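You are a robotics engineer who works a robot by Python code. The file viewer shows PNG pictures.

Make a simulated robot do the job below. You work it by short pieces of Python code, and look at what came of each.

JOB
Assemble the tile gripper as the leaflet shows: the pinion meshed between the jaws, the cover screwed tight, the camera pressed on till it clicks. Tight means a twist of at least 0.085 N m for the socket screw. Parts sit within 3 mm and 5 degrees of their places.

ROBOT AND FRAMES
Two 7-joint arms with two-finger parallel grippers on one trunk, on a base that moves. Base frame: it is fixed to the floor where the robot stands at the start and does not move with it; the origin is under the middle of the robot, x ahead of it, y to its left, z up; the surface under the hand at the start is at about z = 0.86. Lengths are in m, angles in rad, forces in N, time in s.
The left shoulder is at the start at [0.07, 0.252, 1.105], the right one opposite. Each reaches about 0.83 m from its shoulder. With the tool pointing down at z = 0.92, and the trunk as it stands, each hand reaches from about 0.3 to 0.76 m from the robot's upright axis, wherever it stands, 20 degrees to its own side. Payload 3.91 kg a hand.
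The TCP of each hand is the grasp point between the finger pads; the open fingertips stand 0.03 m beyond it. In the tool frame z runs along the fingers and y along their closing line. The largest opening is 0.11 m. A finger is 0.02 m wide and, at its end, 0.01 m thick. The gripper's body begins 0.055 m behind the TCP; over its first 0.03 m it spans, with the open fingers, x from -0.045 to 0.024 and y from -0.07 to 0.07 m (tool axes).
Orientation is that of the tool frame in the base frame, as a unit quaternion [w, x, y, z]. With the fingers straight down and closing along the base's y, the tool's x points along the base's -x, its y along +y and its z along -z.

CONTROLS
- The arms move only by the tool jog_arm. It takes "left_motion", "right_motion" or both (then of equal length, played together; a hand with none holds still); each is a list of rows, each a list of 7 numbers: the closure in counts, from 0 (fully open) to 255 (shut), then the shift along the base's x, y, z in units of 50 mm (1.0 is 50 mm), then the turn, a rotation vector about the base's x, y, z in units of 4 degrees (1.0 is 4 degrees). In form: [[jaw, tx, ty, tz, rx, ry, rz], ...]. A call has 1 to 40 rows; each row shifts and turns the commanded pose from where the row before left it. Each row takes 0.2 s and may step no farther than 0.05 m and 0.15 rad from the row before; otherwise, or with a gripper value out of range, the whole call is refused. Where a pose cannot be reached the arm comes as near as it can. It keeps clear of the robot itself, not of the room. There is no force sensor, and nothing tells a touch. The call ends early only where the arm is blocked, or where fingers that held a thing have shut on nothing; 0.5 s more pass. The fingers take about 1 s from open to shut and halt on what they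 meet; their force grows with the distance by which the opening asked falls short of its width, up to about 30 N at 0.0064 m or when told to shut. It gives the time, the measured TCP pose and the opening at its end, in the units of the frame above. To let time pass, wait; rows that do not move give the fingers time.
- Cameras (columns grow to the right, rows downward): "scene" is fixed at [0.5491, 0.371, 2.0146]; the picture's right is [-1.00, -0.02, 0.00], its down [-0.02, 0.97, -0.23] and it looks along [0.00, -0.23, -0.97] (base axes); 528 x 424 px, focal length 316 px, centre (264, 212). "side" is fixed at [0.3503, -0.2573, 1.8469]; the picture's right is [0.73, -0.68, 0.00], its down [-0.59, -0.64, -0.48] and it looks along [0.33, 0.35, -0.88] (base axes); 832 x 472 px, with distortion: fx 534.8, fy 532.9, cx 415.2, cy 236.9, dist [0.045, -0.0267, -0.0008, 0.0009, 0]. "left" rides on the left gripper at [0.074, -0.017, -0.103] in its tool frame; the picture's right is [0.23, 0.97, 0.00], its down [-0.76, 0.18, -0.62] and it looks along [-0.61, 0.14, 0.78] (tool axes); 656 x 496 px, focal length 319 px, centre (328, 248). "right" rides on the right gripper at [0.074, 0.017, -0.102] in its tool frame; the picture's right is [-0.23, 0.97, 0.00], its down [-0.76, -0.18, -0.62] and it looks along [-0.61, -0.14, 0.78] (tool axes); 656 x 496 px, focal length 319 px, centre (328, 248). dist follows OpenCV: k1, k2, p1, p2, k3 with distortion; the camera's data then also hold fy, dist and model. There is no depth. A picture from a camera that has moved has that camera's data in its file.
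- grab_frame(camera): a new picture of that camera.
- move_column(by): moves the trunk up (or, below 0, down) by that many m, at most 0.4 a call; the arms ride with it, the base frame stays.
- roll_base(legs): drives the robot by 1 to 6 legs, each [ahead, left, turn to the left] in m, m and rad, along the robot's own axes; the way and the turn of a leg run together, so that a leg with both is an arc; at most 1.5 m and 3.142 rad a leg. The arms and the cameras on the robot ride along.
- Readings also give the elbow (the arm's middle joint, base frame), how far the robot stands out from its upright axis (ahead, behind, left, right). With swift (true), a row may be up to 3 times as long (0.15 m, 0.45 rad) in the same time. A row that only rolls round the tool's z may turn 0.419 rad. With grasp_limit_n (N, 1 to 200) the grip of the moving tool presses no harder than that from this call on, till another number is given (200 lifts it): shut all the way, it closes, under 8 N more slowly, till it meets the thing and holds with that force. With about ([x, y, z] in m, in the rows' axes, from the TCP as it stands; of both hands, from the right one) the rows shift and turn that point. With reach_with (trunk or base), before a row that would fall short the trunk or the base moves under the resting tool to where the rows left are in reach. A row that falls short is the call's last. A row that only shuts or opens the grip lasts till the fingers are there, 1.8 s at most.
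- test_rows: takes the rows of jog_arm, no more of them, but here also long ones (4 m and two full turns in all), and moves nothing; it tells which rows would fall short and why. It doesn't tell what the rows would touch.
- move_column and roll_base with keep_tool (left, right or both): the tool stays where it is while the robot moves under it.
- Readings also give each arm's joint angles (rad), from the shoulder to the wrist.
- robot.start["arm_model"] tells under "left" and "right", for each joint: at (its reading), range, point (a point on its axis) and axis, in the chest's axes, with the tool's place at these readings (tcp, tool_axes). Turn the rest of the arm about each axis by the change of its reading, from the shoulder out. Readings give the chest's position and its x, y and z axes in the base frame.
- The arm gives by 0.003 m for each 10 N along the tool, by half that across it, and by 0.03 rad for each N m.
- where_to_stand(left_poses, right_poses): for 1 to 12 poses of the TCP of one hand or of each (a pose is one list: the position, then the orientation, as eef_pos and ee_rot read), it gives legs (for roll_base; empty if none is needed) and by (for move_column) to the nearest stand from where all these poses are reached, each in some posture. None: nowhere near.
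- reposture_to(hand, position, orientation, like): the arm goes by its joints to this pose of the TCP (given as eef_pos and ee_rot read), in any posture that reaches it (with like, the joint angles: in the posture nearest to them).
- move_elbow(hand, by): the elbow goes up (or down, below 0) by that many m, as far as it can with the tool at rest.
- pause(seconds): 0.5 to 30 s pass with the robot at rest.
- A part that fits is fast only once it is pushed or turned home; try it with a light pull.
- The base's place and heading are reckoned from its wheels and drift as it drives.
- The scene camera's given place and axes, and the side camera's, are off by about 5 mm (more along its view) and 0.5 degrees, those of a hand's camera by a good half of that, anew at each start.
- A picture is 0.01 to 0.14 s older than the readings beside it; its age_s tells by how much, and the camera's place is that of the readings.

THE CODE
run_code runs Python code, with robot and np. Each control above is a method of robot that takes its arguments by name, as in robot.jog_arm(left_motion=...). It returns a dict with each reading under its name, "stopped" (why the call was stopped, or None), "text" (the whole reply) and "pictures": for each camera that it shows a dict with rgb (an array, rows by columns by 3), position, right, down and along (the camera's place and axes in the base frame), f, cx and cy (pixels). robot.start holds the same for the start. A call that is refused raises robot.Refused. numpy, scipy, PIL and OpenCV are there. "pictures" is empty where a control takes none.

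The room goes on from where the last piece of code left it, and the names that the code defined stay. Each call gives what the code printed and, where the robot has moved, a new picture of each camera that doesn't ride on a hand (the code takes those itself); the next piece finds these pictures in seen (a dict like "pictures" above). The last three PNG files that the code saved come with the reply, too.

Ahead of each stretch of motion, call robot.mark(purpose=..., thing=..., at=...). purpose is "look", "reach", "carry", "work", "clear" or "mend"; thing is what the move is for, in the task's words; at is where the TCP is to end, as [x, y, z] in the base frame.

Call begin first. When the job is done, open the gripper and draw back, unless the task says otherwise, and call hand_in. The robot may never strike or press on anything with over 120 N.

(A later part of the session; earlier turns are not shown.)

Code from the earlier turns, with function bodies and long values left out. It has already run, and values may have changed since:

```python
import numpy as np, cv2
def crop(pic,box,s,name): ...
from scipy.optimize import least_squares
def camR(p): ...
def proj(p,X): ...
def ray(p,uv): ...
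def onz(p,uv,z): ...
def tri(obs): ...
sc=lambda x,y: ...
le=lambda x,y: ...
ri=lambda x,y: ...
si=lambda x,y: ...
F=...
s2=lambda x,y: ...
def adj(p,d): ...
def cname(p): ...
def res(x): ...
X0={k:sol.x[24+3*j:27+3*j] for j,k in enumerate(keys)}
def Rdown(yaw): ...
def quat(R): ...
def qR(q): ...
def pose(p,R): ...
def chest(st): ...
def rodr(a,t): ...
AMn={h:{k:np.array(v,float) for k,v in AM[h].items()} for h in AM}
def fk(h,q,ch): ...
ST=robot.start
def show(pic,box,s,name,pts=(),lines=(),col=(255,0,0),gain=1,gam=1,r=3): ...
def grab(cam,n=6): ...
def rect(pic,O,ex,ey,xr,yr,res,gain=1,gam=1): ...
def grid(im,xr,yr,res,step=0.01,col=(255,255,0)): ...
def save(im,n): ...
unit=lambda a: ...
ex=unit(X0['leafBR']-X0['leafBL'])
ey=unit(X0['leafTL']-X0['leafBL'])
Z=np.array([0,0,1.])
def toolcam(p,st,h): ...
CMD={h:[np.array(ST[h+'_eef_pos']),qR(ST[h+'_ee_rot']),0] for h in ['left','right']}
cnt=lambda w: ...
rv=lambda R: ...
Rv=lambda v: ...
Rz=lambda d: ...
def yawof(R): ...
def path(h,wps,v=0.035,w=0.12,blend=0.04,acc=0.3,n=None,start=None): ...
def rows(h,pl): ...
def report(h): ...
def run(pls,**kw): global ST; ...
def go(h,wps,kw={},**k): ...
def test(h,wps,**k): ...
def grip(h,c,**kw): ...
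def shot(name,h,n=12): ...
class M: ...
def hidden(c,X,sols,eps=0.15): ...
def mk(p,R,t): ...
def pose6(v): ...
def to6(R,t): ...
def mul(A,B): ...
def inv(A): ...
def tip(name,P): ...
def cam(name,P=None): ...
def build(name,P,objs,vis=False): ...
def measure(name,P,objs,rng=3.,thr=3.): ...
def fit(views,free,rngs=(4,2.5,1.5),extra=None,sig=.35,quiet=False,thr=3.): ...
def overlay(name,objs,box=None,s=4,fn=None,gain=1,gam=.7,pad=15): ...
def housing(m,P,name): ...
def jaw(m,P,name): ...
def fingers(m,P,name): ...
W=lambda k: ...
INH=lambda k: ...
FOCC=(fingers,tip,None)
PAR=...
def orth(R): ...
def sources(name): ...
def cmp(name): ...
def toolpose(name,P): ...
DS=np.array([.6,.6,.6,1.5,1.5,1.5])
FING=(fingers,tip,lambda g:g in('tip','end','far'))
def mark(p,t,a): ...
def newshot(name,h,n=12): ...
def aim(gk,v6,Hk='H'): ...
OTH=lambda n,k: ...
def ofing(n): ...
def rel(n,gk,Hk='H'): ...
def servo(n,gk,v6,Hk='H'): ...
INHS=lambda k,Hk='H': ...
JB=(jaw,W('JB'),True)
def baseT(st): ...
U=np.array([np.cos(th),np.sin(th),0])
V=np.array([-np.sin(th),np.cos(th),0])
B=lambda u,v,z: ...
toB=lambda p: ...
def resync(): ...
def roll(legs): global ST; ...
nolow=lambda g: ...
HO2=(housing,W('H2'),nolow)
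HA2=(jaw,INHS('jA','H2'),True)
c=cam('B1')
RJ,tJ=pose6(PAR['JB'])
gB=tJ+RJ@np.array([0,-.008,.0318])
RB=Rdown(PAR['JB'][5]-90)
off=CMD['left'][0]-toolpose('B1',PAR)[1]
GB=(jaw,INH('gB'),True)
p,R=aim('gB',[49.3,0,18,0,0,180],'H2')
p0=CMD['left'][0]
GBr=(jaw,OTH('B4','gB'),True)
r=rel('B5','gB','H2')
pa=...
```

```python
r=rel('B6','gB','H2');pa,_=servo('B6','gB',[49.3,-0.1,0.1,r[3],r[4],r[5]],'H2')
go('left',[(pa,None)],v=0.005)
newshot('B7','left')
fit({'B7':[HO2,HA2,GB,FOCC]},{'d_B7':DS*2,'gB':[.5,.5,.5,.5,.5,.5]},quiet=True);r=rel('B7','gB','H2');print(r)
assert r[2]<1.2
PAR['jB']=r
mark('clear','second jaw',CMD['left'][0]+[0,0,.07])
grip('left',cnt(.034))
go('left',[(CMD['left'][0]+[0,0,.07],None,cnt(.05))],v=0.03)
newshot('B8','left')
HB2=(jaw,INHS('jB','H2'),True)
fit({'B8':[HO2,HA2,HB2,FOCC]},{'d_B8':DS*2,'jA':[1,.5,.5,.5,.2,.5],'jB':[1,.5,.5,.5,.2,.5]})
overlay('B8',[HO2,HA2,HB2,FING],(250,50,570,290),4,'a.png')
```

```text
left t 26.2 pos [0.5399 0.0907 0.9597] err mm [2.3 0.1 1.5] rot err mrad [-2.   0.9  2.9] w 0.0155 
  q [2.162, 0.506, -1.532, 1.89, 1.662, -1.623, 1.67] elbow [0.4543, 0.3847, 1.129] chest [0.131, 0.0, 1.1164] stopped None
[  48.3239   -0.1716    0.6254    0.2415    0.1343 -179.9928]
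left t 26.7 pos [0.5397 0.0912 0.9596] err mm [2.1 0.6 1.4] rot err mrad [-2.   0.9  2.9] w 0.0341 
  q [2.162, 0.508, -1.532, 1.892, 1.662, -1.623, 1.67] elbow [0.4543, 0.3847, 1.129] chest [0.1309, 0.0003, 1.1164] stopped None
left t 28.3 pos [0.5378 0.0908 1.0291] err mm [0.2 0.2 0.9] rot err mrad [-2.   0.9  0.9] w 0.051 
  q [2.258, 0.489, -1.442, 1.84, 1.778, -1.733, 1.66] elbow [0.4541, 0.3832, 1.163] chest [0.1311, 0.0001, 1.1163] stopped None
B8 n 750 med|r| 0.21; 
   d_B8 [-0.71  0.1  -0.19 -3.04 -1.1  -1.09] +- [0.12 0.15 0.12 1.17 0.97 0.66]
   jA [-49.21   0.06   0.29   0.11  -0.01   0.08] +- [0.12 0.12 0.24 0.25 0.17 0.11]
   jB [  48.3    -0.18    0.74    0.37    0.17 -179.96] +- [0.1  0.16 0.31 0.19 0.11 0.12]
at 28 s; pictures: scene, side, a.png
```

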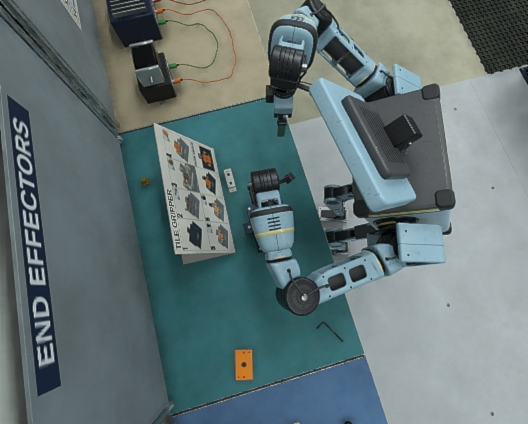

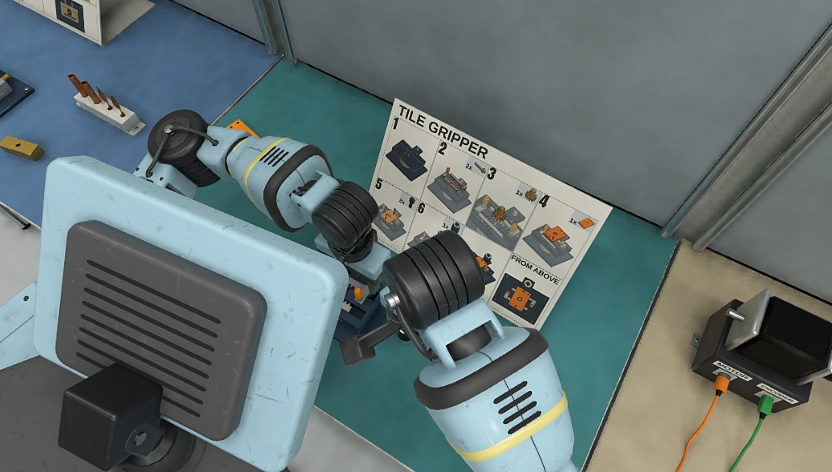

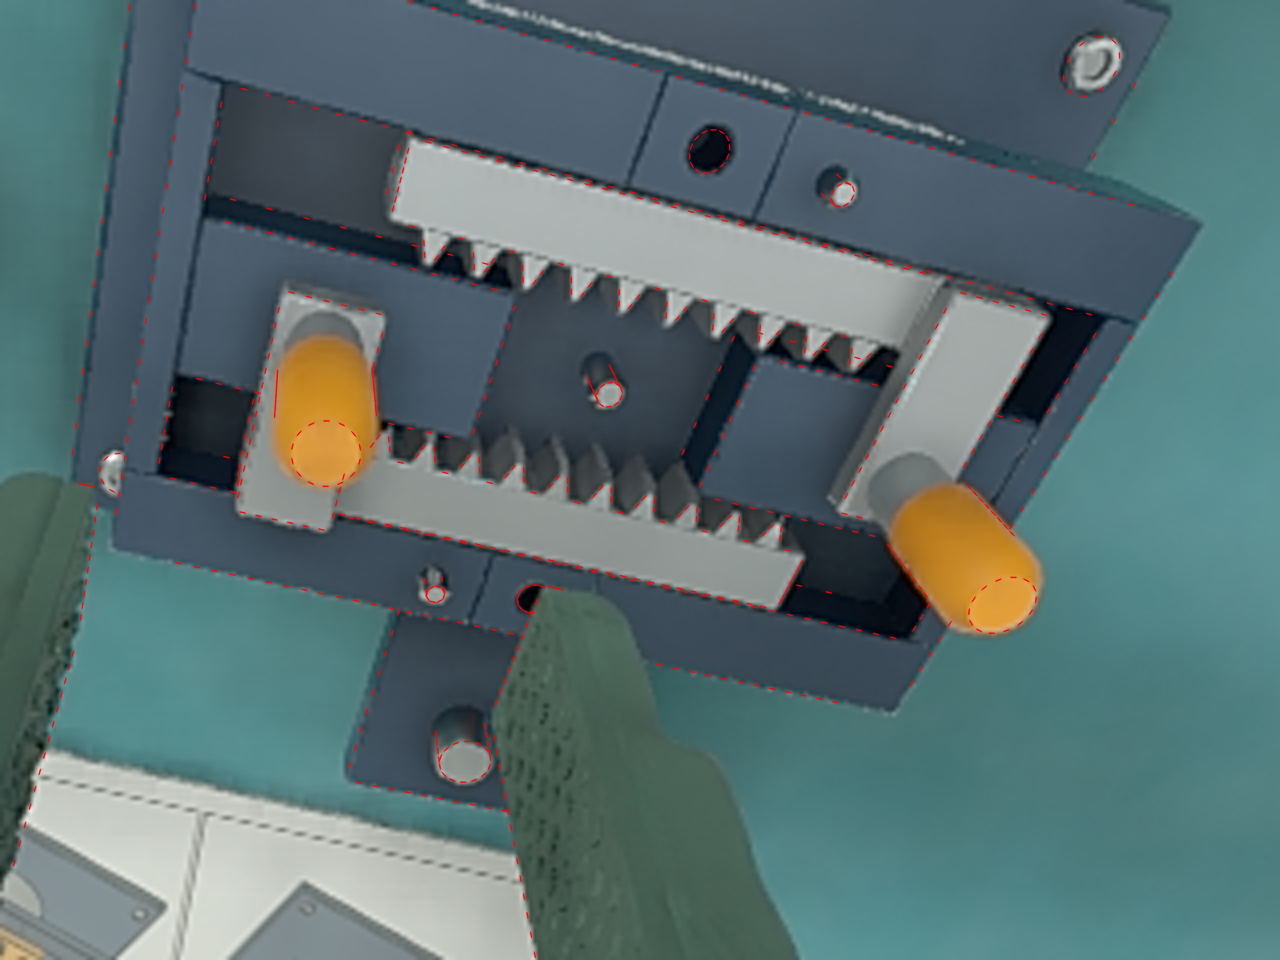

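```python
cs,cd=cam('0scene'),cam('0side')
for k in ['leafBL','leafBR','leafTL','leafTR']:
    print(k,toB(tri([(cam('0'+cname(p)),uv) for p,uv in F[k]])[0]))
print('pinion',toB(onz(cs,(130+465/30,167+450/30),.866)),toB(onz(cs,(130+400/30,167+372/30),.888)))
print('table back edge',toB(onz(cs,(124,160),.859)),toB(onz(cd,(640,219),.859)))
shot('sc1','scene');shot('sd1','side')
ch=chest(ST);L=[]
def boxl(x0,x1,y0,y1,z0,z1,T):
    c=np.array([[x0,y0,z1],[x1,y0,z1],[x1,y1,z1],[x0,y1,z1],[x0,y0,z1]]);d=c.copy();d[:,2]=z0
    return [a@T[0].T+T[1] for a in [c,d]+[np.array([c[i],d[i]]) for i in range(4)]]
L=boxl(-.11,.12,-.17,.17,-.3,.1,(ch[1],ch[0]))
show(cam('sc1'),(290,60,490,290),5,'a.png',lines=L)
show(cs,(100,0,240,140),7,'b.png')
show(cd,(640,200,832,472),4,'c.png')
```

```text
leafBL [0.684  0.0504 0.8623]
leafBR [ 0.6638 -0.3699  0.8625]
leafTL [0.8358 0.0433 1.1219]
leafTR [ 0.816  -0.3771  1.1208]
pinion [ 0.9465 -0.3035  0.866 ] [ 0.9464 -0.3061  0.888 ]
table back edge [ 1.0124 -0.4189  0.859 ] [ 1.0176 -0.4484  0.859 ]
at 28 s; pictures: a.png, b.png, c.png
```

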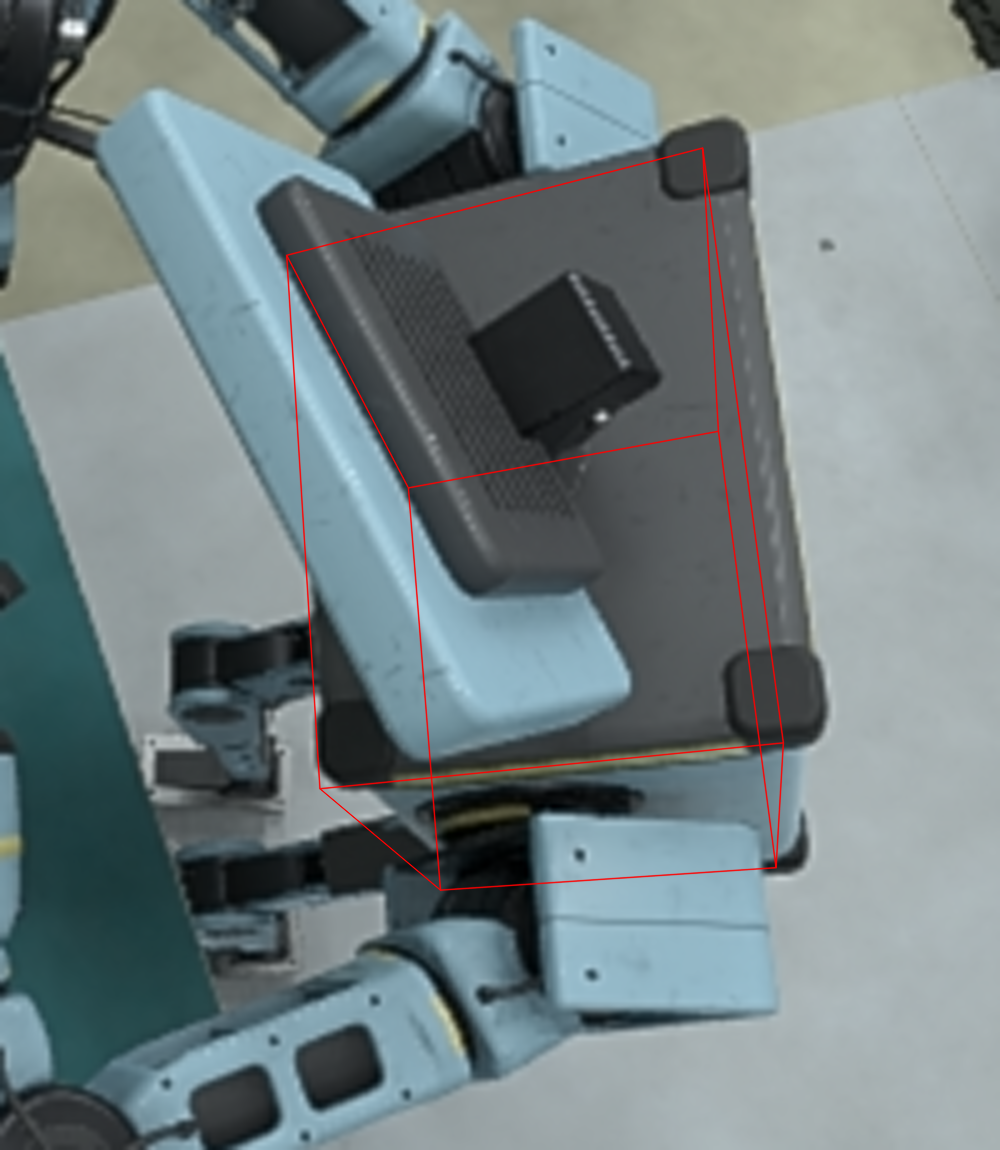

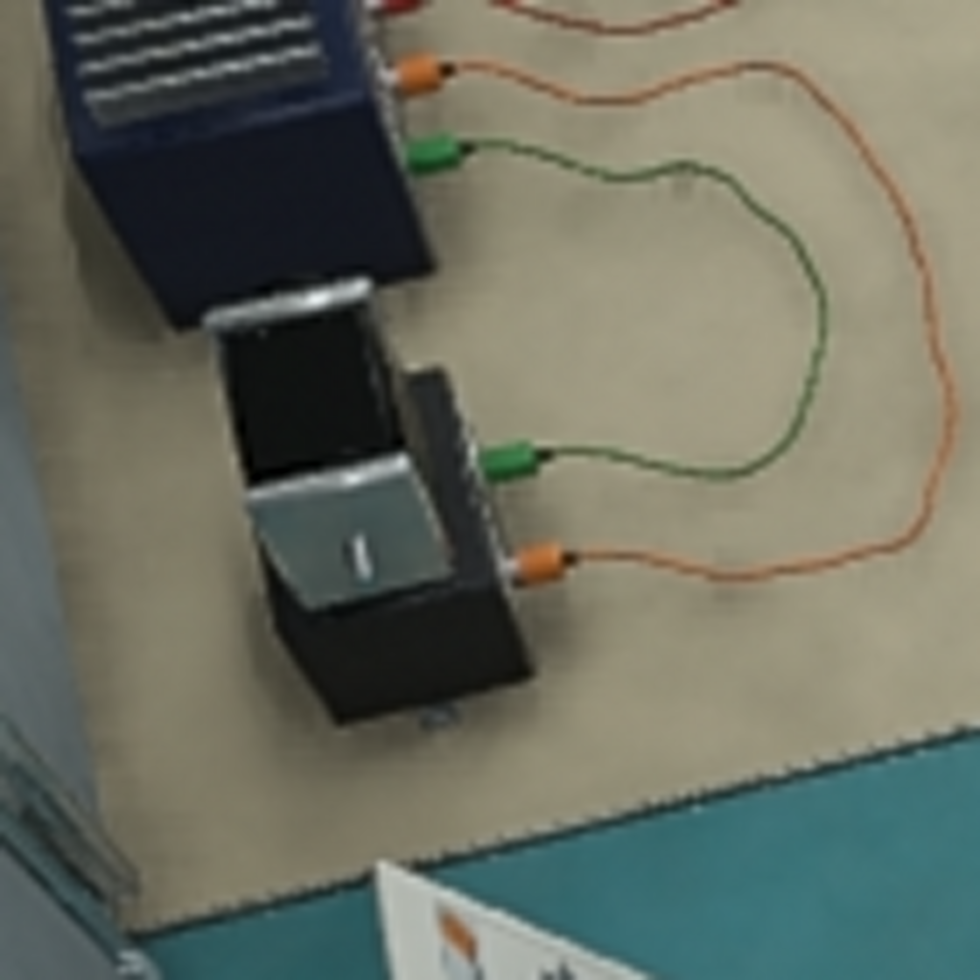

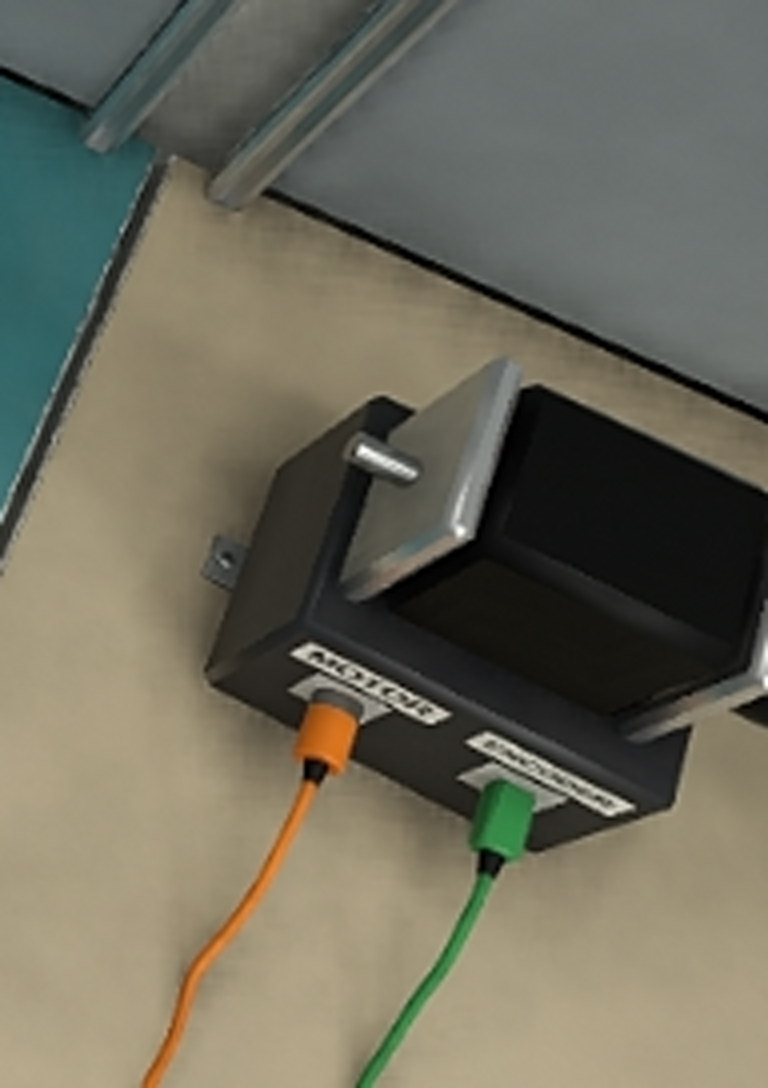

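```python
print(toB(tri([(cs,np.array([135.7,70])),(cd,np.array([767.5,291.3]))])[0]),toB(tri([(cs,np.array([158.1,65.3])),(cd,np.array([755.5,332]))])[0]),'shaft',toB(tri([(cs,np.array([152,82.3])),(cd,np.array([728,312]))])[0]))
print('post',toB(onz(cd,(665,237),.859)))
CH0=chest(robot.start)
def chest_at(x,y,hd): return Rz(hd)@CH0[0]+[x,y,0],Rz(hd)@CH0[1]
def ik(h,p,R,ch,q0,ez=None):
    lo,hi=AMn[h]['range'].T
    def f(q):
        a,b,pts,_=fk(h,q,ch)
        return np.r_[(a-p)*10,rv(orth(b)@R.T)*2,(q-q0)*.003,[] if ez is None else [(pts[3][2]-ez)*.5]]
    s=least_squares(f,np.clip(q0,lo+1e-3,hi-1e-3),bounds=(lo,hi));return s.x,np.linalg.norm(s.fun[:6])
def spheres(h,q,ch,w=.04):
    p,R,pts,axs=fk(h,q,ch);S=[]
    d=unit(pts[3]-pts[5])
    for s,r in [(0,.05),(.04,.048),(.085,.068),(.11,.068),(.14,.063),(.18,.05),(.22,.05),(.26,.055),(.309,.072)]: S.append((*(pts[5]+s*d),r))
    for f in (.25,.5,.75): S.append((*(pts[1]+f*(pts[3]-pts[1])),.06))
    for x,y,z,r in [(0,0,-.15,.042),(0,0,-.115,.042),(.085,-.02 if h=='left' else .02,-.115,.024),(-.03,0,-.08,.025)]+[(x,y,z,.012) for x in(-.013,.013) for y in(-.053,0,.053) for z in (-.06,-.09)]+[(0,s*(w/2+.008),z,.013) for s in(1,-1) for z in (.018,-.01,-.04)]:
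        S.append((*(p+R@[x,y,z]),r))
    return np.array(S)
LF0=B(.6638,-.3699,.8625);LFx=B(.684,.0504,.8623)-LF0;LFy=B(.816,-.3771,1.1208)-LF0
def dbox(X,lo,hi): return np.linalg.norm(np.maximum(np.maximum(np.array(lo)-X,X-np.array(hi)),0),axis=1)
def clear(S):
    X=S[:,:3];r=S[:,3];D=X-LF0;Xb=toB(X)
    a=(D@LFx/(LFx@LFx)).clip(0,1);b=(D@LFy/(LFy@LFy)).clip(0,1)
    o=dict(leaf=np.linalg.norm(D-a[:,None]*LFx-b[:,None]*LFy,axis=1)-r,wall=1.016-Xb[:,0]-r,motor=dbox(Xb,(.79,-.82,.8),(.92,-.63,1.04))-r,table=Xb[:,2]-.859-r)
    return {k:(round(v.min()*1e3),int(v.argmin())) for k,v in o.items()}
def Rtilt(az,tilt):
    # hand leans back toward azimuth az (deg from -U toward -V), camera on the upper side
    back=-np.cos(np.radians(az))*U-np.sin(np.radians(az))*V;t=np.radians(tilt)
    z=-(back*np.sin(t)+Z*np.cos(t));x=-back*np.cos(t)+Z*np.sin(t)
    return np.array([x,np.cross(z,x),z]).T
PN=B(.9465,-.304,.874)
q0=np.array(ST['right_joint angles'])
for (u,v,hd) in [(.17,-.30,20),(.17,-.37,20),(.15,-.35,30),(.2,-.3,10),(.2,-.37,10)]:
  for az,tilt in [(60,35),(60,45),(70,45),(75,40),(60,55)]:
    b=B(u,v,0);ch=chest_at(b[0],b[1],16.2+hd);R=Rtilt(az,tilt);p=PN-R@[-.01,0,.03]
    q,e=ik('right',p,R,ch,np.array([2.1,.8,-1.5,1.1,-1.5,1.2,2.]),ez=1.1)
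    print(u,v,hd,az,tilt,'err %.3f'%e,np.round(q,2),clear(spheres('right',q,ch)))
```

```text
[ 0.8526 -0.6485  1.0432] [ 0.7732 -0.6491  1.0422] shaft [ 0.8143 -0.6201  0.9981]
post [ 1.002  -0.5076  0.859 ]
0.17 -0.3 20 60 35 err 0.000 [ 2.08  0.68 -1.72  1.1  -1.29  0.85 -0.38] {'leaf': (19, 2), 'wall': (28, 26), 'motor': (76, 6), 'table': (18, 31)}
0.17 -0.3 20 60 45 err 0.000 [ 2.09  0.77 -1.8   1.21 -1.16  0.61 -0.46] {'leaf': (45, 2), 'wall': (33, 28), 'motor': (53, 4), 'table': (18, 31)}
0.17 -0.3 20 70 45 err 0.000 [ 2.09  0.73 -1.83  1.07 -0.86  0.73 -0.86] {'leaf': (53, 2), 'wall': (24, 26), 'motor': (52, 4), 'table': (18, 31)}
0.17 -0.3 20 75 40 err 0.000 [ 2.09  0.66 -1.79  0.94 -0.89  0.9  -0.93] {'leaf': (43, 2), 'wall': (17, 26), 'motor': (69, 4), 'table': (18, 31)}
0.17 -0.3 20 60 55 err 0.000 [ 2.1   0.83 -1.91  1.28 -0.86  0.38 -0.73] {'leaf': (66, 2), 'wall': (34, 28), 'motor': (34, 4), 'table': (17, 31)}
0.17 -0.37 20 60 35 err 0.000 [ 2.08  0.51 -1.74  0.97 -1.29  0.84 -0.32] {'leaf': (23, 2), 'wall': (28, 26), 'motor': (67, 6), 'table': (18, 31)}
0.17 -0.37 20 60 45 err 0.000 [ 2.09  0.61 -1.82  1.12 -1.21  0.59 -0.35] {'leaf': (50, 2), 'wall': (33, 28), 'motor': (45, 4), 'table': (18, 31)}
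0.17 -0.37 20 70 45 err 0.000 [ 2.09  0.56 -1.85  0.97 -0.87  0.7  -0.78] {'leaf': (58, 2), 'wall': (24, 26), 'motor': (44, 5), 'table': (18, 31)}
0.17 -0.37 20 75 40 err 0.000 [ 2.09  0.48 -1.83  0.82 -0.87  0.87 -0.88] {'leaf': (47, 2), 'wall': (17, 26), 'motor': (59, 6), 'table': (18, 31)}
0.17 -0.37 20 60 55 err 0.000 [ 2.1   0.67 -1.92  1.21 -0.99  0.34 -0.53] {'leaf': (72, 2), 'wall': (34, 28), 'motor': (24, 4), 'table': (17, 31)}
0.15 -0.35 30 60 35 err 0.000 [ 2.08  0.85 -1.71  1.17 -1.36  0.84 -0.28] {'leaf': (25, 2), 'wall': (28, 26), 'motor': (61, 6), 'table': (18, 31)}
0.15 -0.35 30 60 45 err 0.000 [ 2.09  0.94 -1.8   1.28 -1.26  0.59 -0.33] {'leaf': (50, 2), 'wall': (33, 28), 'motor': (44, 4), 'table': (18, 31)}
0.15 -0.35 30 70 45 err 0.000 [ 2.09  0.9  -1.81  1.15 -0.95  0.69 -0.75] {'leaf': (59, 2), 'wall': (24, 26), 'motor': (42, 5), 'table': (18, 31)}
0.15 -0.35 30 75 40 err 0.000 [ 2.09  0.84 -1.78  1.03 -0.96  0.86 -0.83] {'leaf': (50, 2), 'wall': (17, 26), 'motor': (52, 6), 'table': (18, 31)}
0.15 -0.35 30 60 55 err 0.000 [ 2.1   1.   -1.9   1.35 -1.04  0.34 -0.54] {'leaf': (72, 2), 'wall': (34, 28), 'motor': (24, 4), 'table': (17, 31)}
0.2 -0.3 10 60 35 err 0.000 [ 2.08  0.43 -1.73  1.   -1.25  0.86 -0.41] {'leaf': (18, 2), 'wall': (28, 26), 'motor': (80, 6), 'table': (18, 31)}
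0.2 -0.3 10 60 45 err 0.000 [ 2.09  0.52 -1.82  1.13 -1.12  0.62 -0.48] {'leaf': (44, 2), 'wall': (33, 28), 'motor': (54, 4), 'table': (18, 31)}
0.2 -0.3 10 70 45 err 0.000 [ 2.09  0.47 -1.85  0.97 -0.82  0.74 -0.88] {'leaf': (52, 2), 'wall': (24, 26), 'motor': (54, 4), 'table': (18, 31)}
0.2 -0.3 10 75 40 err 0.000 [ 2.09  0.39 -1.82  0.83 -0.83  0.91 -0.96] {'leaf': (41, 2), 'wall': (17, 26), 'motor': (72, 4), 'table': (18, 31)}
0.2 -0.3 10 60 55 err 0.000 [ 2.1   0.58 -1.92  1.21 -0.82  0.38 -0.73] {'leaf': (66, 2), 'wall': (34, 28), 'motor': (34, 4), 'table': (17, 31)}
0.2 -0.37 10 60 35 err 0.000 [ 2.08  0.23 -1.76  0.83 -1.22  0.85 -0.38] {'leaf': (19, 2), 'wall': (28, 26), 'motor': (75, 6), 'table': (18, 31)}
0.2 -0.37 10 60 45 err 0.000 [ 2.09  0.34 -1.84  1.01 -1.14  0.6  -0.4 ] {'leaf': (48, 2), 'wall': (33, 28), 'motor': (48, 4), 'table': (18, 31)}
0.2 -0.37 10 70 45 err 0.000 [ 2.09  0.29 -1.89  0.84 -0.78  0.71 -0.83] {'leaf': (55, 2), 'wall': (24, 26), 'motor': (49, 4), 'table': (18, 31)}
0.2 -0.37 10 75 40 err 0.000 [ 2.09  0.19 -1.9   0.65 -0.74  0.89 -0.95] {'leaf': (42, 2), 'wall': (17, 26), 'motor': (70, 4), 'table': (18, 31)}
0.2 -0.37 10 60 55 err 0.000 [ 2.1   0.41 -1.94  1.12 -0.9   0.34 -0.59] {'leaf': (71, 2), 'wall': (34, 28), 'motor': (26, 4), 'table': (17, 31)}
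at 28 s; pictures: none, as the robot has not moved
```

```python
def cover(m,P,name):
    a,b,t=P['cx'],P['cy'],P['ct']
    m.rec(-a,a,-b,b,0,(16,28),'top');m.rec(-a,a,-b,b,-t,(10,18),'bot');m.box(-a,a,-b,b,-t,0)
    m.circ(0,0,0,P['cr'],24,'big')
    for s in(1,-1): m.circ(0,s*P['hy'],0,P['chr'],12,'hole');m.circ(s*P['pinx'],s*P['hy'],0,P['cpr'],10,'pinhole')
PAR.update(cx=28.,cy=46.,ct=5.,cr=9.,chr=3.3,cpr=2.5,CV=np.array([603,615.5,864.5,0,0,2.5]))
CV=(cover,W('CV'),True)
fit({'0side':[CV],'0scene':[CV]},{'CV':[4,4,1,0,0,3],'cx':1,'cy':1},(3,2,1.5))
gC=np.r_[PAR['CV'][:2]/1e3,.8586+.031];RC=Rdown(PAR['CV'][5])
wp=[(B(.56,.12,1.03),Rdown(12),0),(gC+[0,0,.05],RC)]
test('left',wp)
mark('reach','cover',gC)
go('left',wp,v=0.042)
newshot('C1','left')
fit({'C1':[CV,FOCC],'0side':[CV]},{'CV':[4,4,1,0,0,3],'cx':1,'cy':1,'ct':1,'cr':1,'chr':1,'cpr':1})
overlay('C1',[CV,FING],(130,50,530,300),4,'a.png')
```

```text
0side n 183 med|r| 0.11; 0scene n 184 med|r| 0.13; 
   CV [602.24 615.56 864.81   0.     0.     2.64] +- [0.14 0.29 0.4  0.25]
   cx 28.21 +- [0.15];   cy 46.42 +- [0.21];
every row is in reach
left t 32.0 pos [0.6039 0.6158 0.9411] err mm [1.7 0.2 1.5] rot err mrad [ 0.  -2.   1.9] w 0.1097 
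  q [2.087, 1.189, -1.484, 1.066, 1.527, -1.648, -0.075] elbow [0.3021, 0.5493, 1.108] chest [0.1312, 0.0001, 1.1159] stopped None
C1 n 174 med|r| 0.12; 0side n 183 med|r| 0.31; 
   CV [603.09 615.37 865.77   0.     0.     2.77] +- [0.1  0.05 0.22 0.07]
   cx 28.07 +- [0.06];   cy 46.21 +- [0.08];   ct 6.97 +- [0.33];   cr 8.97 +- [0.07];   chr 3.25 +- [0.08];   cpr 2.76 +- [0.09];
at 32 s; pictures: scene, side, a.png
```

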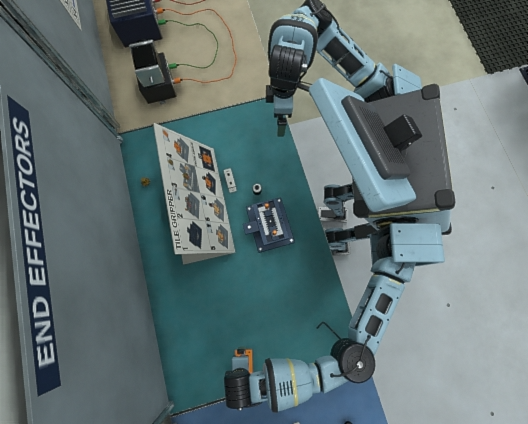

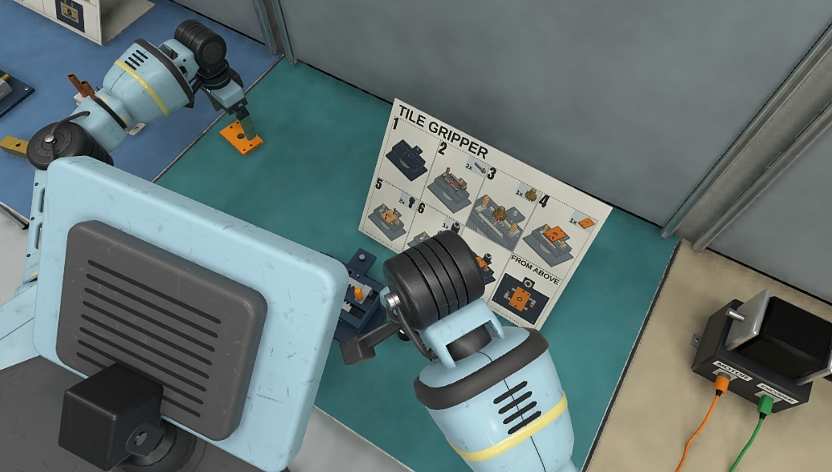

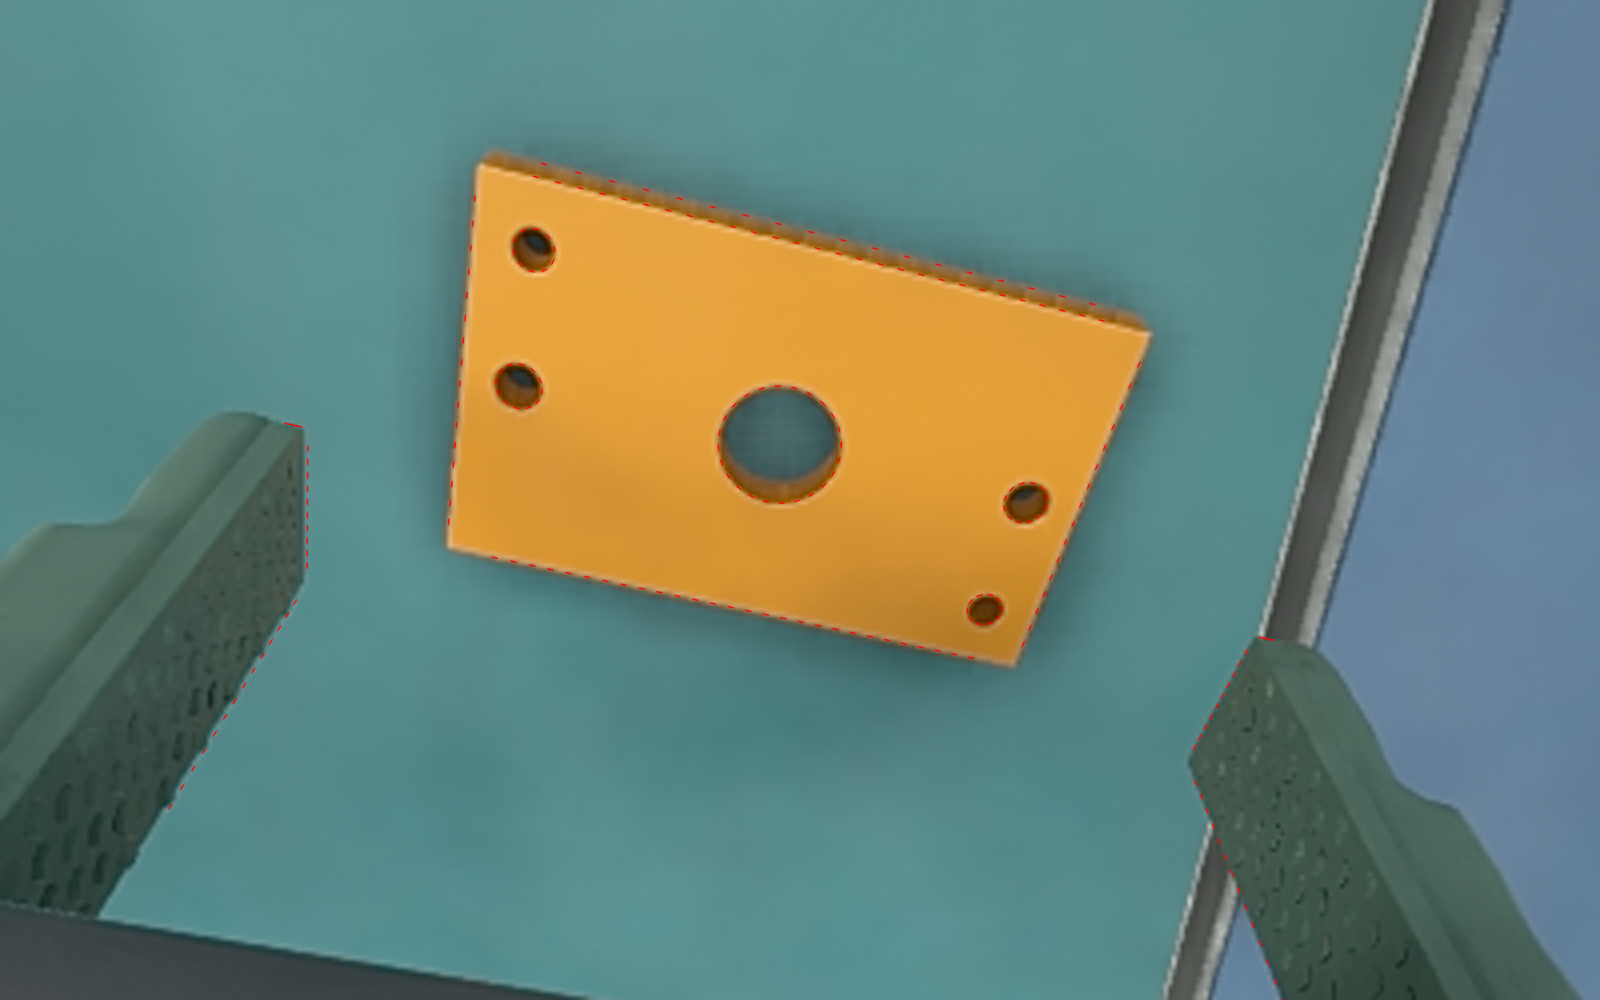

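```python
def coverin(m,P,name): m.circ(0,0,-P['ct'],P['cr'],24,'big');m.circ(0,0,0,P['cr'],24,'big');m.rec(-P['cx'],P['cx'],-P['cy'],P['cy'],-P['ct'],(10,18),'bot')
overlay('C1',[(coverin,W('CV'),True)],(235,75,365,185),10,'a.png')
```

```text
at 32 s; pictures: a.png
```

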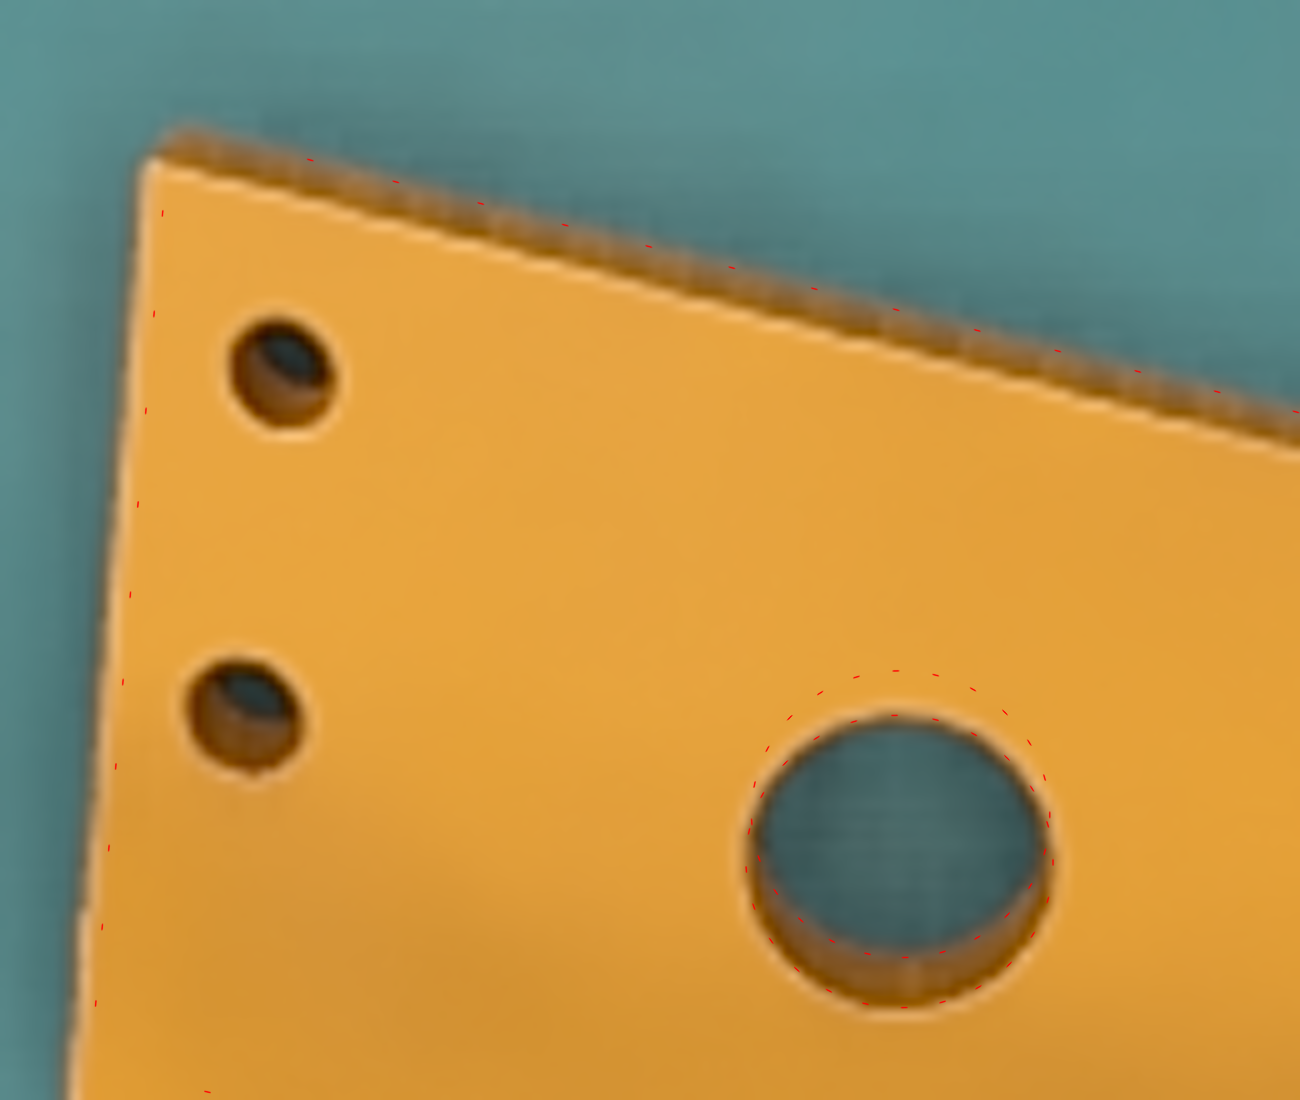

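```python
gC=np.r_[PAR['CV'][:2]/1e3,PAR['CV'][2]/1e3-.0055+.03];RC=Rdown(PAR['CV'][5])
off=CMD['left'][0]-toolpose('C1',PAR)[1];print(off)
go('left',[(gC+off,RC)],v=0.02)
newshot('C2','left')
fit({'C2':[CV,FOCC]},{'d_C2':DS*2},quiet=True)
PAR['gC']=to6(*mul(inv(tip('C2',PAR)),pose6(PAR['CV'])));print(PAR['gC'])
assert 4<PAR['gC'][2]<7 and abs(PAR['gC'][1])<2
grip('left',255)
newshot('C3','left');GC=(cover,INH('gC'),True)
fit({'C3':[GC,FOCC]},{'gC':[.5,1.5,.3,.3,.3,.5]})
assert 0.088<ST['left_gripper_width']<0.094
pw=np.array([.46,.35,1.05])
mark('carry','cover',pw)
go('left',[(CMD['left'][0]+[0,0,.06],None),(pw,Rdown(-45))],blend=.03)
newshot('C4','left')
fit({'C4':[GC,FOCC]},{'gC':[.5,.5,.5,1,1,.5]})
overlay('C4',[GC,FING],(0,0,656,400),2,'a.png')
```

```text
[-0.0009 -0.0012 -0.0022]
left t 33.3 pos [0.6026 0.6146 0.8905] err mm [0.4 0.5 2.4] rot err mrad [ 0.  -2.  -0.3] w 0.1096 
  q [1.97, 1.185, -1.484, 1.07, 1.541, -1.534, -0.068] elbow [0.3022, 0.5509, 1.0915] chest [0.1308, -0.0003, 1.116] stopped None
[-0.4907  0.9193  6.2224  0.0241  0.1612 -0.0199]
left t 34.4 pos [0.6047 0.614  0.8896] err mm [ 2.5 -0.1  1.5] rot err mrad [ 0.   0.  -0.3] w 0.0914 
  q [1.972, 1.182, -1.482, 1.065, 1.541, -1.538, -0.07] elbow [0.303, 0.5497, 1.0919] chest [0.1309, -0.0001, 1.1159] stopped None
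C3 n 168 med|r| 0.11; 
   gC [-1.27 -0.15  6.13  0.04  0.09  0.04] +- [0.07 0.05 0.13 0.18 0.15 0.1 ]

left t 37.5 pos [0.4618 0.3497 1.0499] err mm [ 1.8 -0.3 -0.1] rot err mrad [ 2.9 -3.4 -0.5] w 0.0914 
  q [2.309, 1.293, -1.365, 2.169, 1.866, -1.881, 0.143] elbow [0.264, 0.5639, 1.1377] chest [0.1311, 0.0001, 1.1159] stopped None
C4 n 168 med|r| 0.20; 
   gC [-1.17 -0.23  6.09  0.06  0.03  0.1 ] +- [0.08 0.06 0.15 0.22 0.18 0.12]
at 37 s; pictures: scene, side, a.png
```

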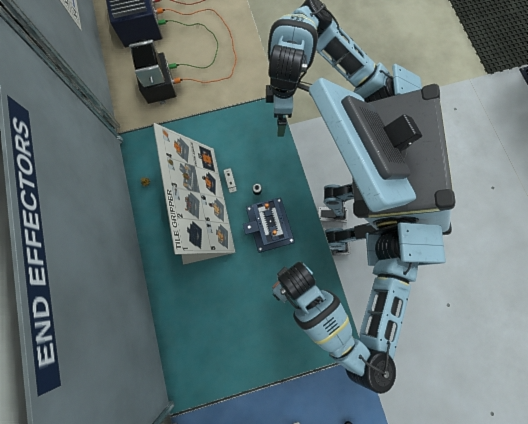

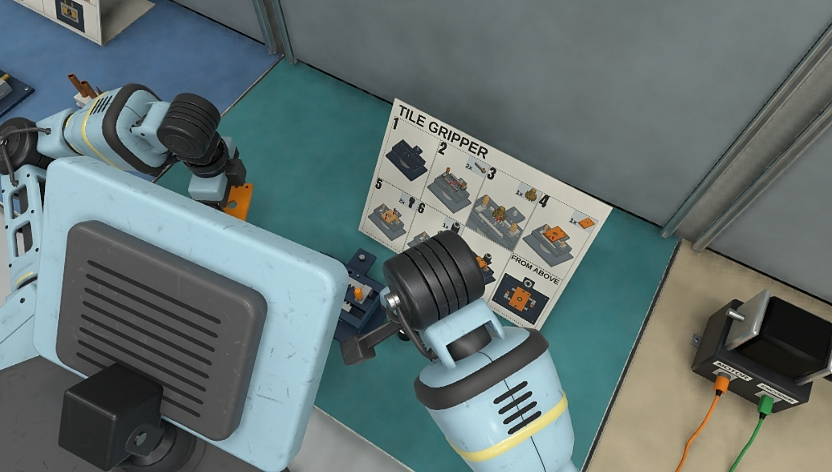

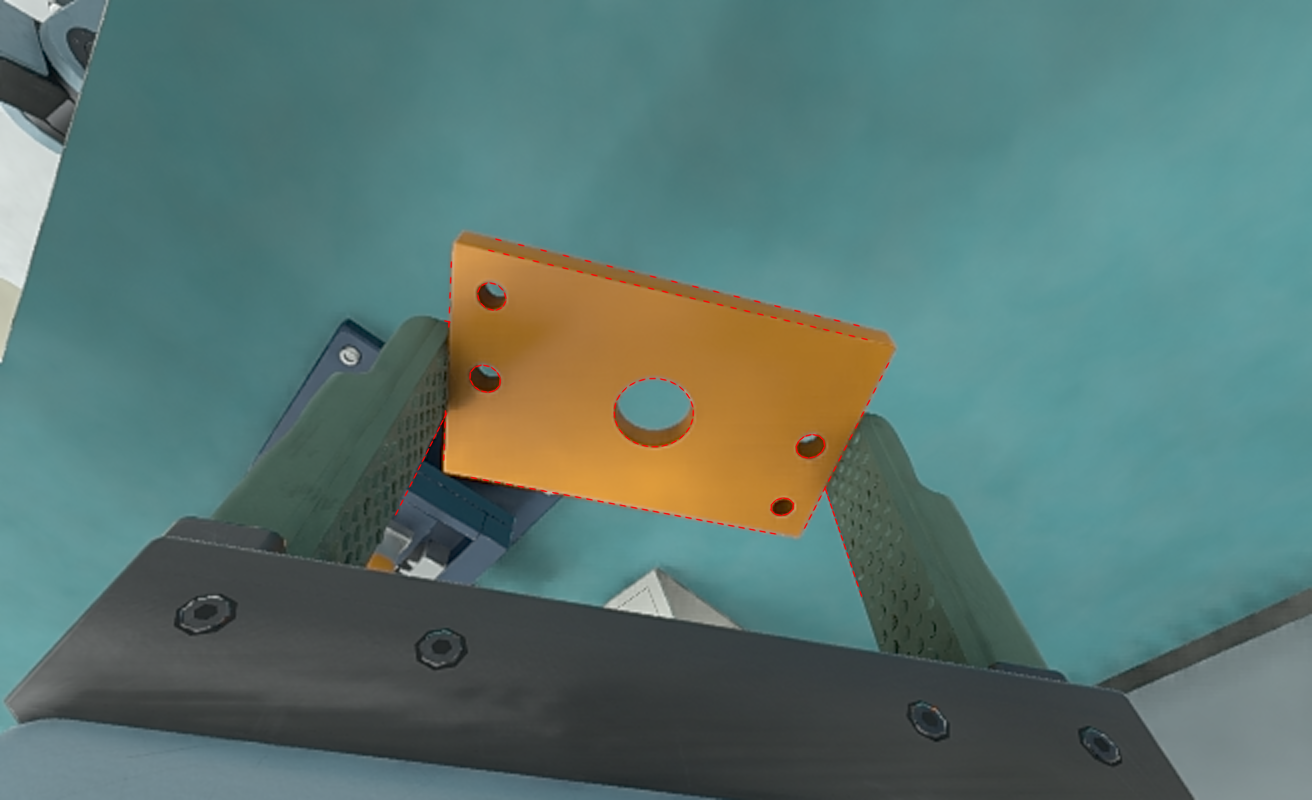

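```python
def sim(h,pl,ch,q,ezf=lambda wz:1.105+.5*(wz-1.105),dz=0,pr=False):
    worst={};emax=0
    for p,R,g in pl:
        wz=(p-R[:,2]*.19)[2];q,e=ik(h,p,R,ch,q,ez=ezf(wz)+dz);c=clear(spheres(h,q,ch,.11*(1-g/255)));emax=max(emax,e)
        if pr: print(np.round(toB(p),3),np.round(q,2),'%.3f'%e,c)
        for k in c:
            if k not in worst or c[k][0]<worst[k][0]: worst[k]=c[k]
    print('worst',worst,'ikerr %.3f'%emax,np.round(q,2));return q
b=B(.17,-.29,0);hd=36.2;ch=chest_at(b[0],b[1],hd)
b0=np.array([.078,0,0]);start=[Rz(hd)@(CMD['right'][0]-b0)+b,Rz(hd)@CMD['right'][1],0]
RP=Rtilt(60,45);tcpP=lambda c,R=RP:c-R@[-.01,0,.03]
wp=[(B(.70,-.43,1.14),Rtilt(75,25),cnt(.07)),(tcpP(B(.89,-.39,1.0)),RP,cnt(.04)),(tcpP(B(.94,-.315,.925)),RP)]
pl=path('right',wp,start=start,blend=.06)
q=sim('right',pl,ch,q0,pr=True)
for dz in(-.06,.06): sim('right',pl,ch,q0,dz=dz)
```

```text
[ 0.604 -0.264  1.22 ] [ 2.6   0.49 -1.29  1.65 -1.02  2.01 -1.76] 0.000 {'leaf': (196, 31), 'wall': (330, 8), 'motor': (228, 8), 'table': (226, 9)}
[ 0.607 -0.269  1.218] [ 2.58  0.51 -1.28  1.66 -1.02  2.01 -1.69] 0.000 {'leaf': (195, 31), 'wall': (328, 8), 'motor': (220, 8), 'table': (225, 9)}
[ 0.612 -0.277  1.214] [ 2.58  0.55 -1.28  1.67 -1.01  1.99 -1.61] 0.000 {'leaf': (194, 31), 'wall': (327, 8), 'motor': (213, 8), 'table': (223, 9)}
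[ 0.617 -0.286  1.209] [ 2.58  0.59 -1.31  1.69 -1.    1.96 -1.53] 0.000 {'leaf': (193, 31), 'wall': (325, 2), 'motor': (209, 8), 'table': (223, 9)}
[ 0.622 -0.295  1.205] [ 2.59  0.64 -1.34  1.71 -0.98  1.92 -1.45] 0.000 {'leaf': (192, 31), 'wall': (320, 2), 'motor': (206, 8), 'table': (222, 9)}
[ 0.627 -0.304  1.201] [ 2.6   0.68 -1.36  1.73 -0.97  1.89 -1.37] 0.000 {'leaf': (181, 28), 'wall': (316, 2), 'motor': (204, 8), 'table': (222, 9)}
[ 0.632 -0.313  1.197] [ 2.61  0.73 -1.39  1.74 -0.96  1.86 -1.29] 0.000 {'leaf': (169, 28), 'wall': (313, 2), 'motor': (204, 8), 'table': (221, 9)}
[ 0.637 -0.322  1.192] [ 2.62  0.77 -1.42  1.76 -0.96  1.82 -1.21] 0.000 {'leaf': (158, 28), 'wall': (310, 2), 'motor': (204, 8), 'table': (220, 9)}
[ 0.642 -0.33   1.188] [ 2.64  0.81 -1.45  1.78 -0.95  1.79 -1.13] 0.000 {'leaf': (146, 28), 'wall': (307, 2), 'motor': (206, 8), 'table': (220, 9)}
[ 0.647 -0.339  1.184] [ 2.65  0.86 -1.49  1.79 -0.95  1.76 -1.06] 0.000 {'leaf': (135, 28), 'wall': (304, 0), 'motor': (208, 8), 'table': (219, 9)}
[ 0.653 -0.348  1.179] [ 2.67  0.9  -1.52  1.81 -0.95  1.72 -0.98] 0.000 {'leaf': (125, 28), 'wall': (299, 21), 'motor': (210, 8), 'table': (218, 9)}
[ 0.658 -0.357  1.175] [ 2.69  0.94 -1.56  1.83 -0.95  1.69 -0.9 ] 0.000 {'leaf': (114, 28), 'wall': (292, 21), 'motor': (213, 8), 'table': (218, 9)}
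[ 0.663 -0.366  1.171] [ 2.71  0.98 -1.6   1.84 -0.95  1.66 -0.82] 0.000 {'leaf': (105, 28), 'wall': (285, 21), 'motor': (216, 8), 'table': (217, 9)}
[ 0.668 -0.375  1.167] [ 2.74  1.01 -1.64  1.86 -0.96  1.62 -0.74] 0.000 {'leaf': (95, 28), 'wall': (280, 21), 'motor': (220, 8), 'table': (216, 9)}
[ 0.673 -0.384  1.162] [ 2.76  1.05 -1.68  1.87 -0.97  1.59 -0.66] 0.000 {'leaf': (87, 28), 'wall': (275, 21), 'motor': (223, 8), 'table': (216, 9)}
[ 0.679 -0.392  1.158] [ 2.79  1.08 -1.73  1.88 -0.98  1.56 -0.58] 0.000 {'leaf': (78, 28), 'wall': (271, 20), 'motor': (227, 8), 'table': (215, 9)}
[ 0.684 -0.399  1.153] [ 2.82  1.11 -1.77  1.89 -0.99  1.53 -0.49] 0.000 {'leaf': (71, 28), 'wall': (267, 20), 'motor': (230, 8), 'table': (214, 9)}
[ 0.691 -0.405  1.149] [ 2.84  1.14 -1.81  1.9  -1.01  1.5  -0.4 ] 0.000 {'leaf': (66, 28), 'wall': (263, 20), 'motor': (230, 3), 'table': (213, 9)}
[ 0.697 -0.411  1.144] [ 2.85  1.16 -1.84  1.91 -1.03  1.47 -0.31] 0.000 {'leaf': (62, 28), 'wall': (258, 26), 'motor': (225, 3), 'table': (213, 9)}
[ 0.704 -0.415  1.139] [ 2.86  1.17 -1.86  1.92 -1.05  1.45 -0.21] 0.000 {'leaf': (60, 28), 'wall': (252, 26), 'motor': (215, 20), 'table': (212, 9)}
[ 0.727 -0.423  1.124] [ 2.85  1.21 -1.91  1.9  -1.09  1.37 -0.22] 0.000 {'leaf': (48, 28), 'wall': (232, 26), 'motor': (192, 20), 'table': (210, 9)}
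[ 0.755 -0.422  1.106] [ 2.76  1.21 -1.89  1.86 -1.14  1.28 -0.24] 0.000 {'leaf': (37, 28), 'wall': (206, 26), 'motor': (172, 15), 'table': (207, 9)}
[ 0.784 -0.417  1.089] [ 2.64  1.21 -1.84  1.81 -1.19  1.2  -0.25] 0.000 {'leaf': (22, 31), 'wall': (180, 26), 'motor': (151, 3), 'table': (202, 31)}
[ 0.812 -0.413  1.071] [ 2.53  1.19 -1.78  1.75 -1.22  1.11 -0.27] 0.000 {'leaf': (2, 31), 'wall': (155, 26), 'motor': (126, 2), 'table': (185, 31)}
[ 0.841 -0.408  1.054] [ 2.41  1.17 -1.72  1.68 -1.25  1.02 -0.29] 0.000 {'leaf': (22, 32), 'wall': (129, 28), 'motor': (101, 2), 'table': (168, 31)}
[ 0.867 -0.4    1.035] [ 2.3   1.14 -1.67  1.62 -1.27  0.93 -0.29] 0.000 {'leaf': (15, 22), 'wall': (104, 28), 'motor': (77, 3), 'table': (150, 31)}
[ 0.89  -0.385  1.014] [ 2.21  1.08 -1.62  1.54 -1.29  0.88 -0.31] 0.000 {'leaf': (23, 23), 'wall': (83, 28), 'motor': (58, 3), 'table': (129, 31)}
[ 0.907 -0.366  0.992] [ 2.14  1.   -1.59  1.45 -1.31  0.85 -0.33] 0.000 {'leaf': (33, 23), 'wall': (65, 28), 'motor': (50, 3), 'table': (107, 31)}
[ 0.92  -0.347  0.973] [ 2.09  0.93 -1.57  1.38 -1.33  0.82 -0.35] 0.000 {'leaf': (44, 0), 'wall': (52, 28), 'motor': (48, 4), 'table': (88, 31)}
[ 0.929 -0.334  0.96 ] [ 2.06  0.88 -1.56  1.32 -1.33  0.8  -0.36] 0.000 {'leaf': (40, 0), 'wall': (44, 28), 'motor': (50, 4), 'table': (75, 31)}
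[ 0.933 -0.327  0.953] [ 2.05  0.86 -1.56  1.29 -1.33  0.79 -0.37] 0.000 {'leaf': (39, 0), 'wall': (39, 28), 'motor': (52, 4), 'table': (69, 31)}
worst {'leaf': (2, 31), 'wall': (39, 28), 'motor': (48, 4), 'table': (69, 31)} ikerr 0.000 [ 2.05  0.86 -1.56  1.29 -1.33  0.79 -0.37]
worst {'leaf': (2, 31), 'wall': (39, 28), 'motor': (37, 4), 'table': (69, 31)} ikerr 0.003 [ 1.74  0.8  -1.04  1.29 -1.63  1.02 -0.35]
worst {'leaf': (2, 31), 'wall': (39, 28), 'motor': (67, 3), 'table': (69, 31)} ikerr 0.001 [ 2.35  0.81 -2.09  1.29 -0.92  0.59 -0.53]
at 37 s; pictures: none, as the robot has not moved
```

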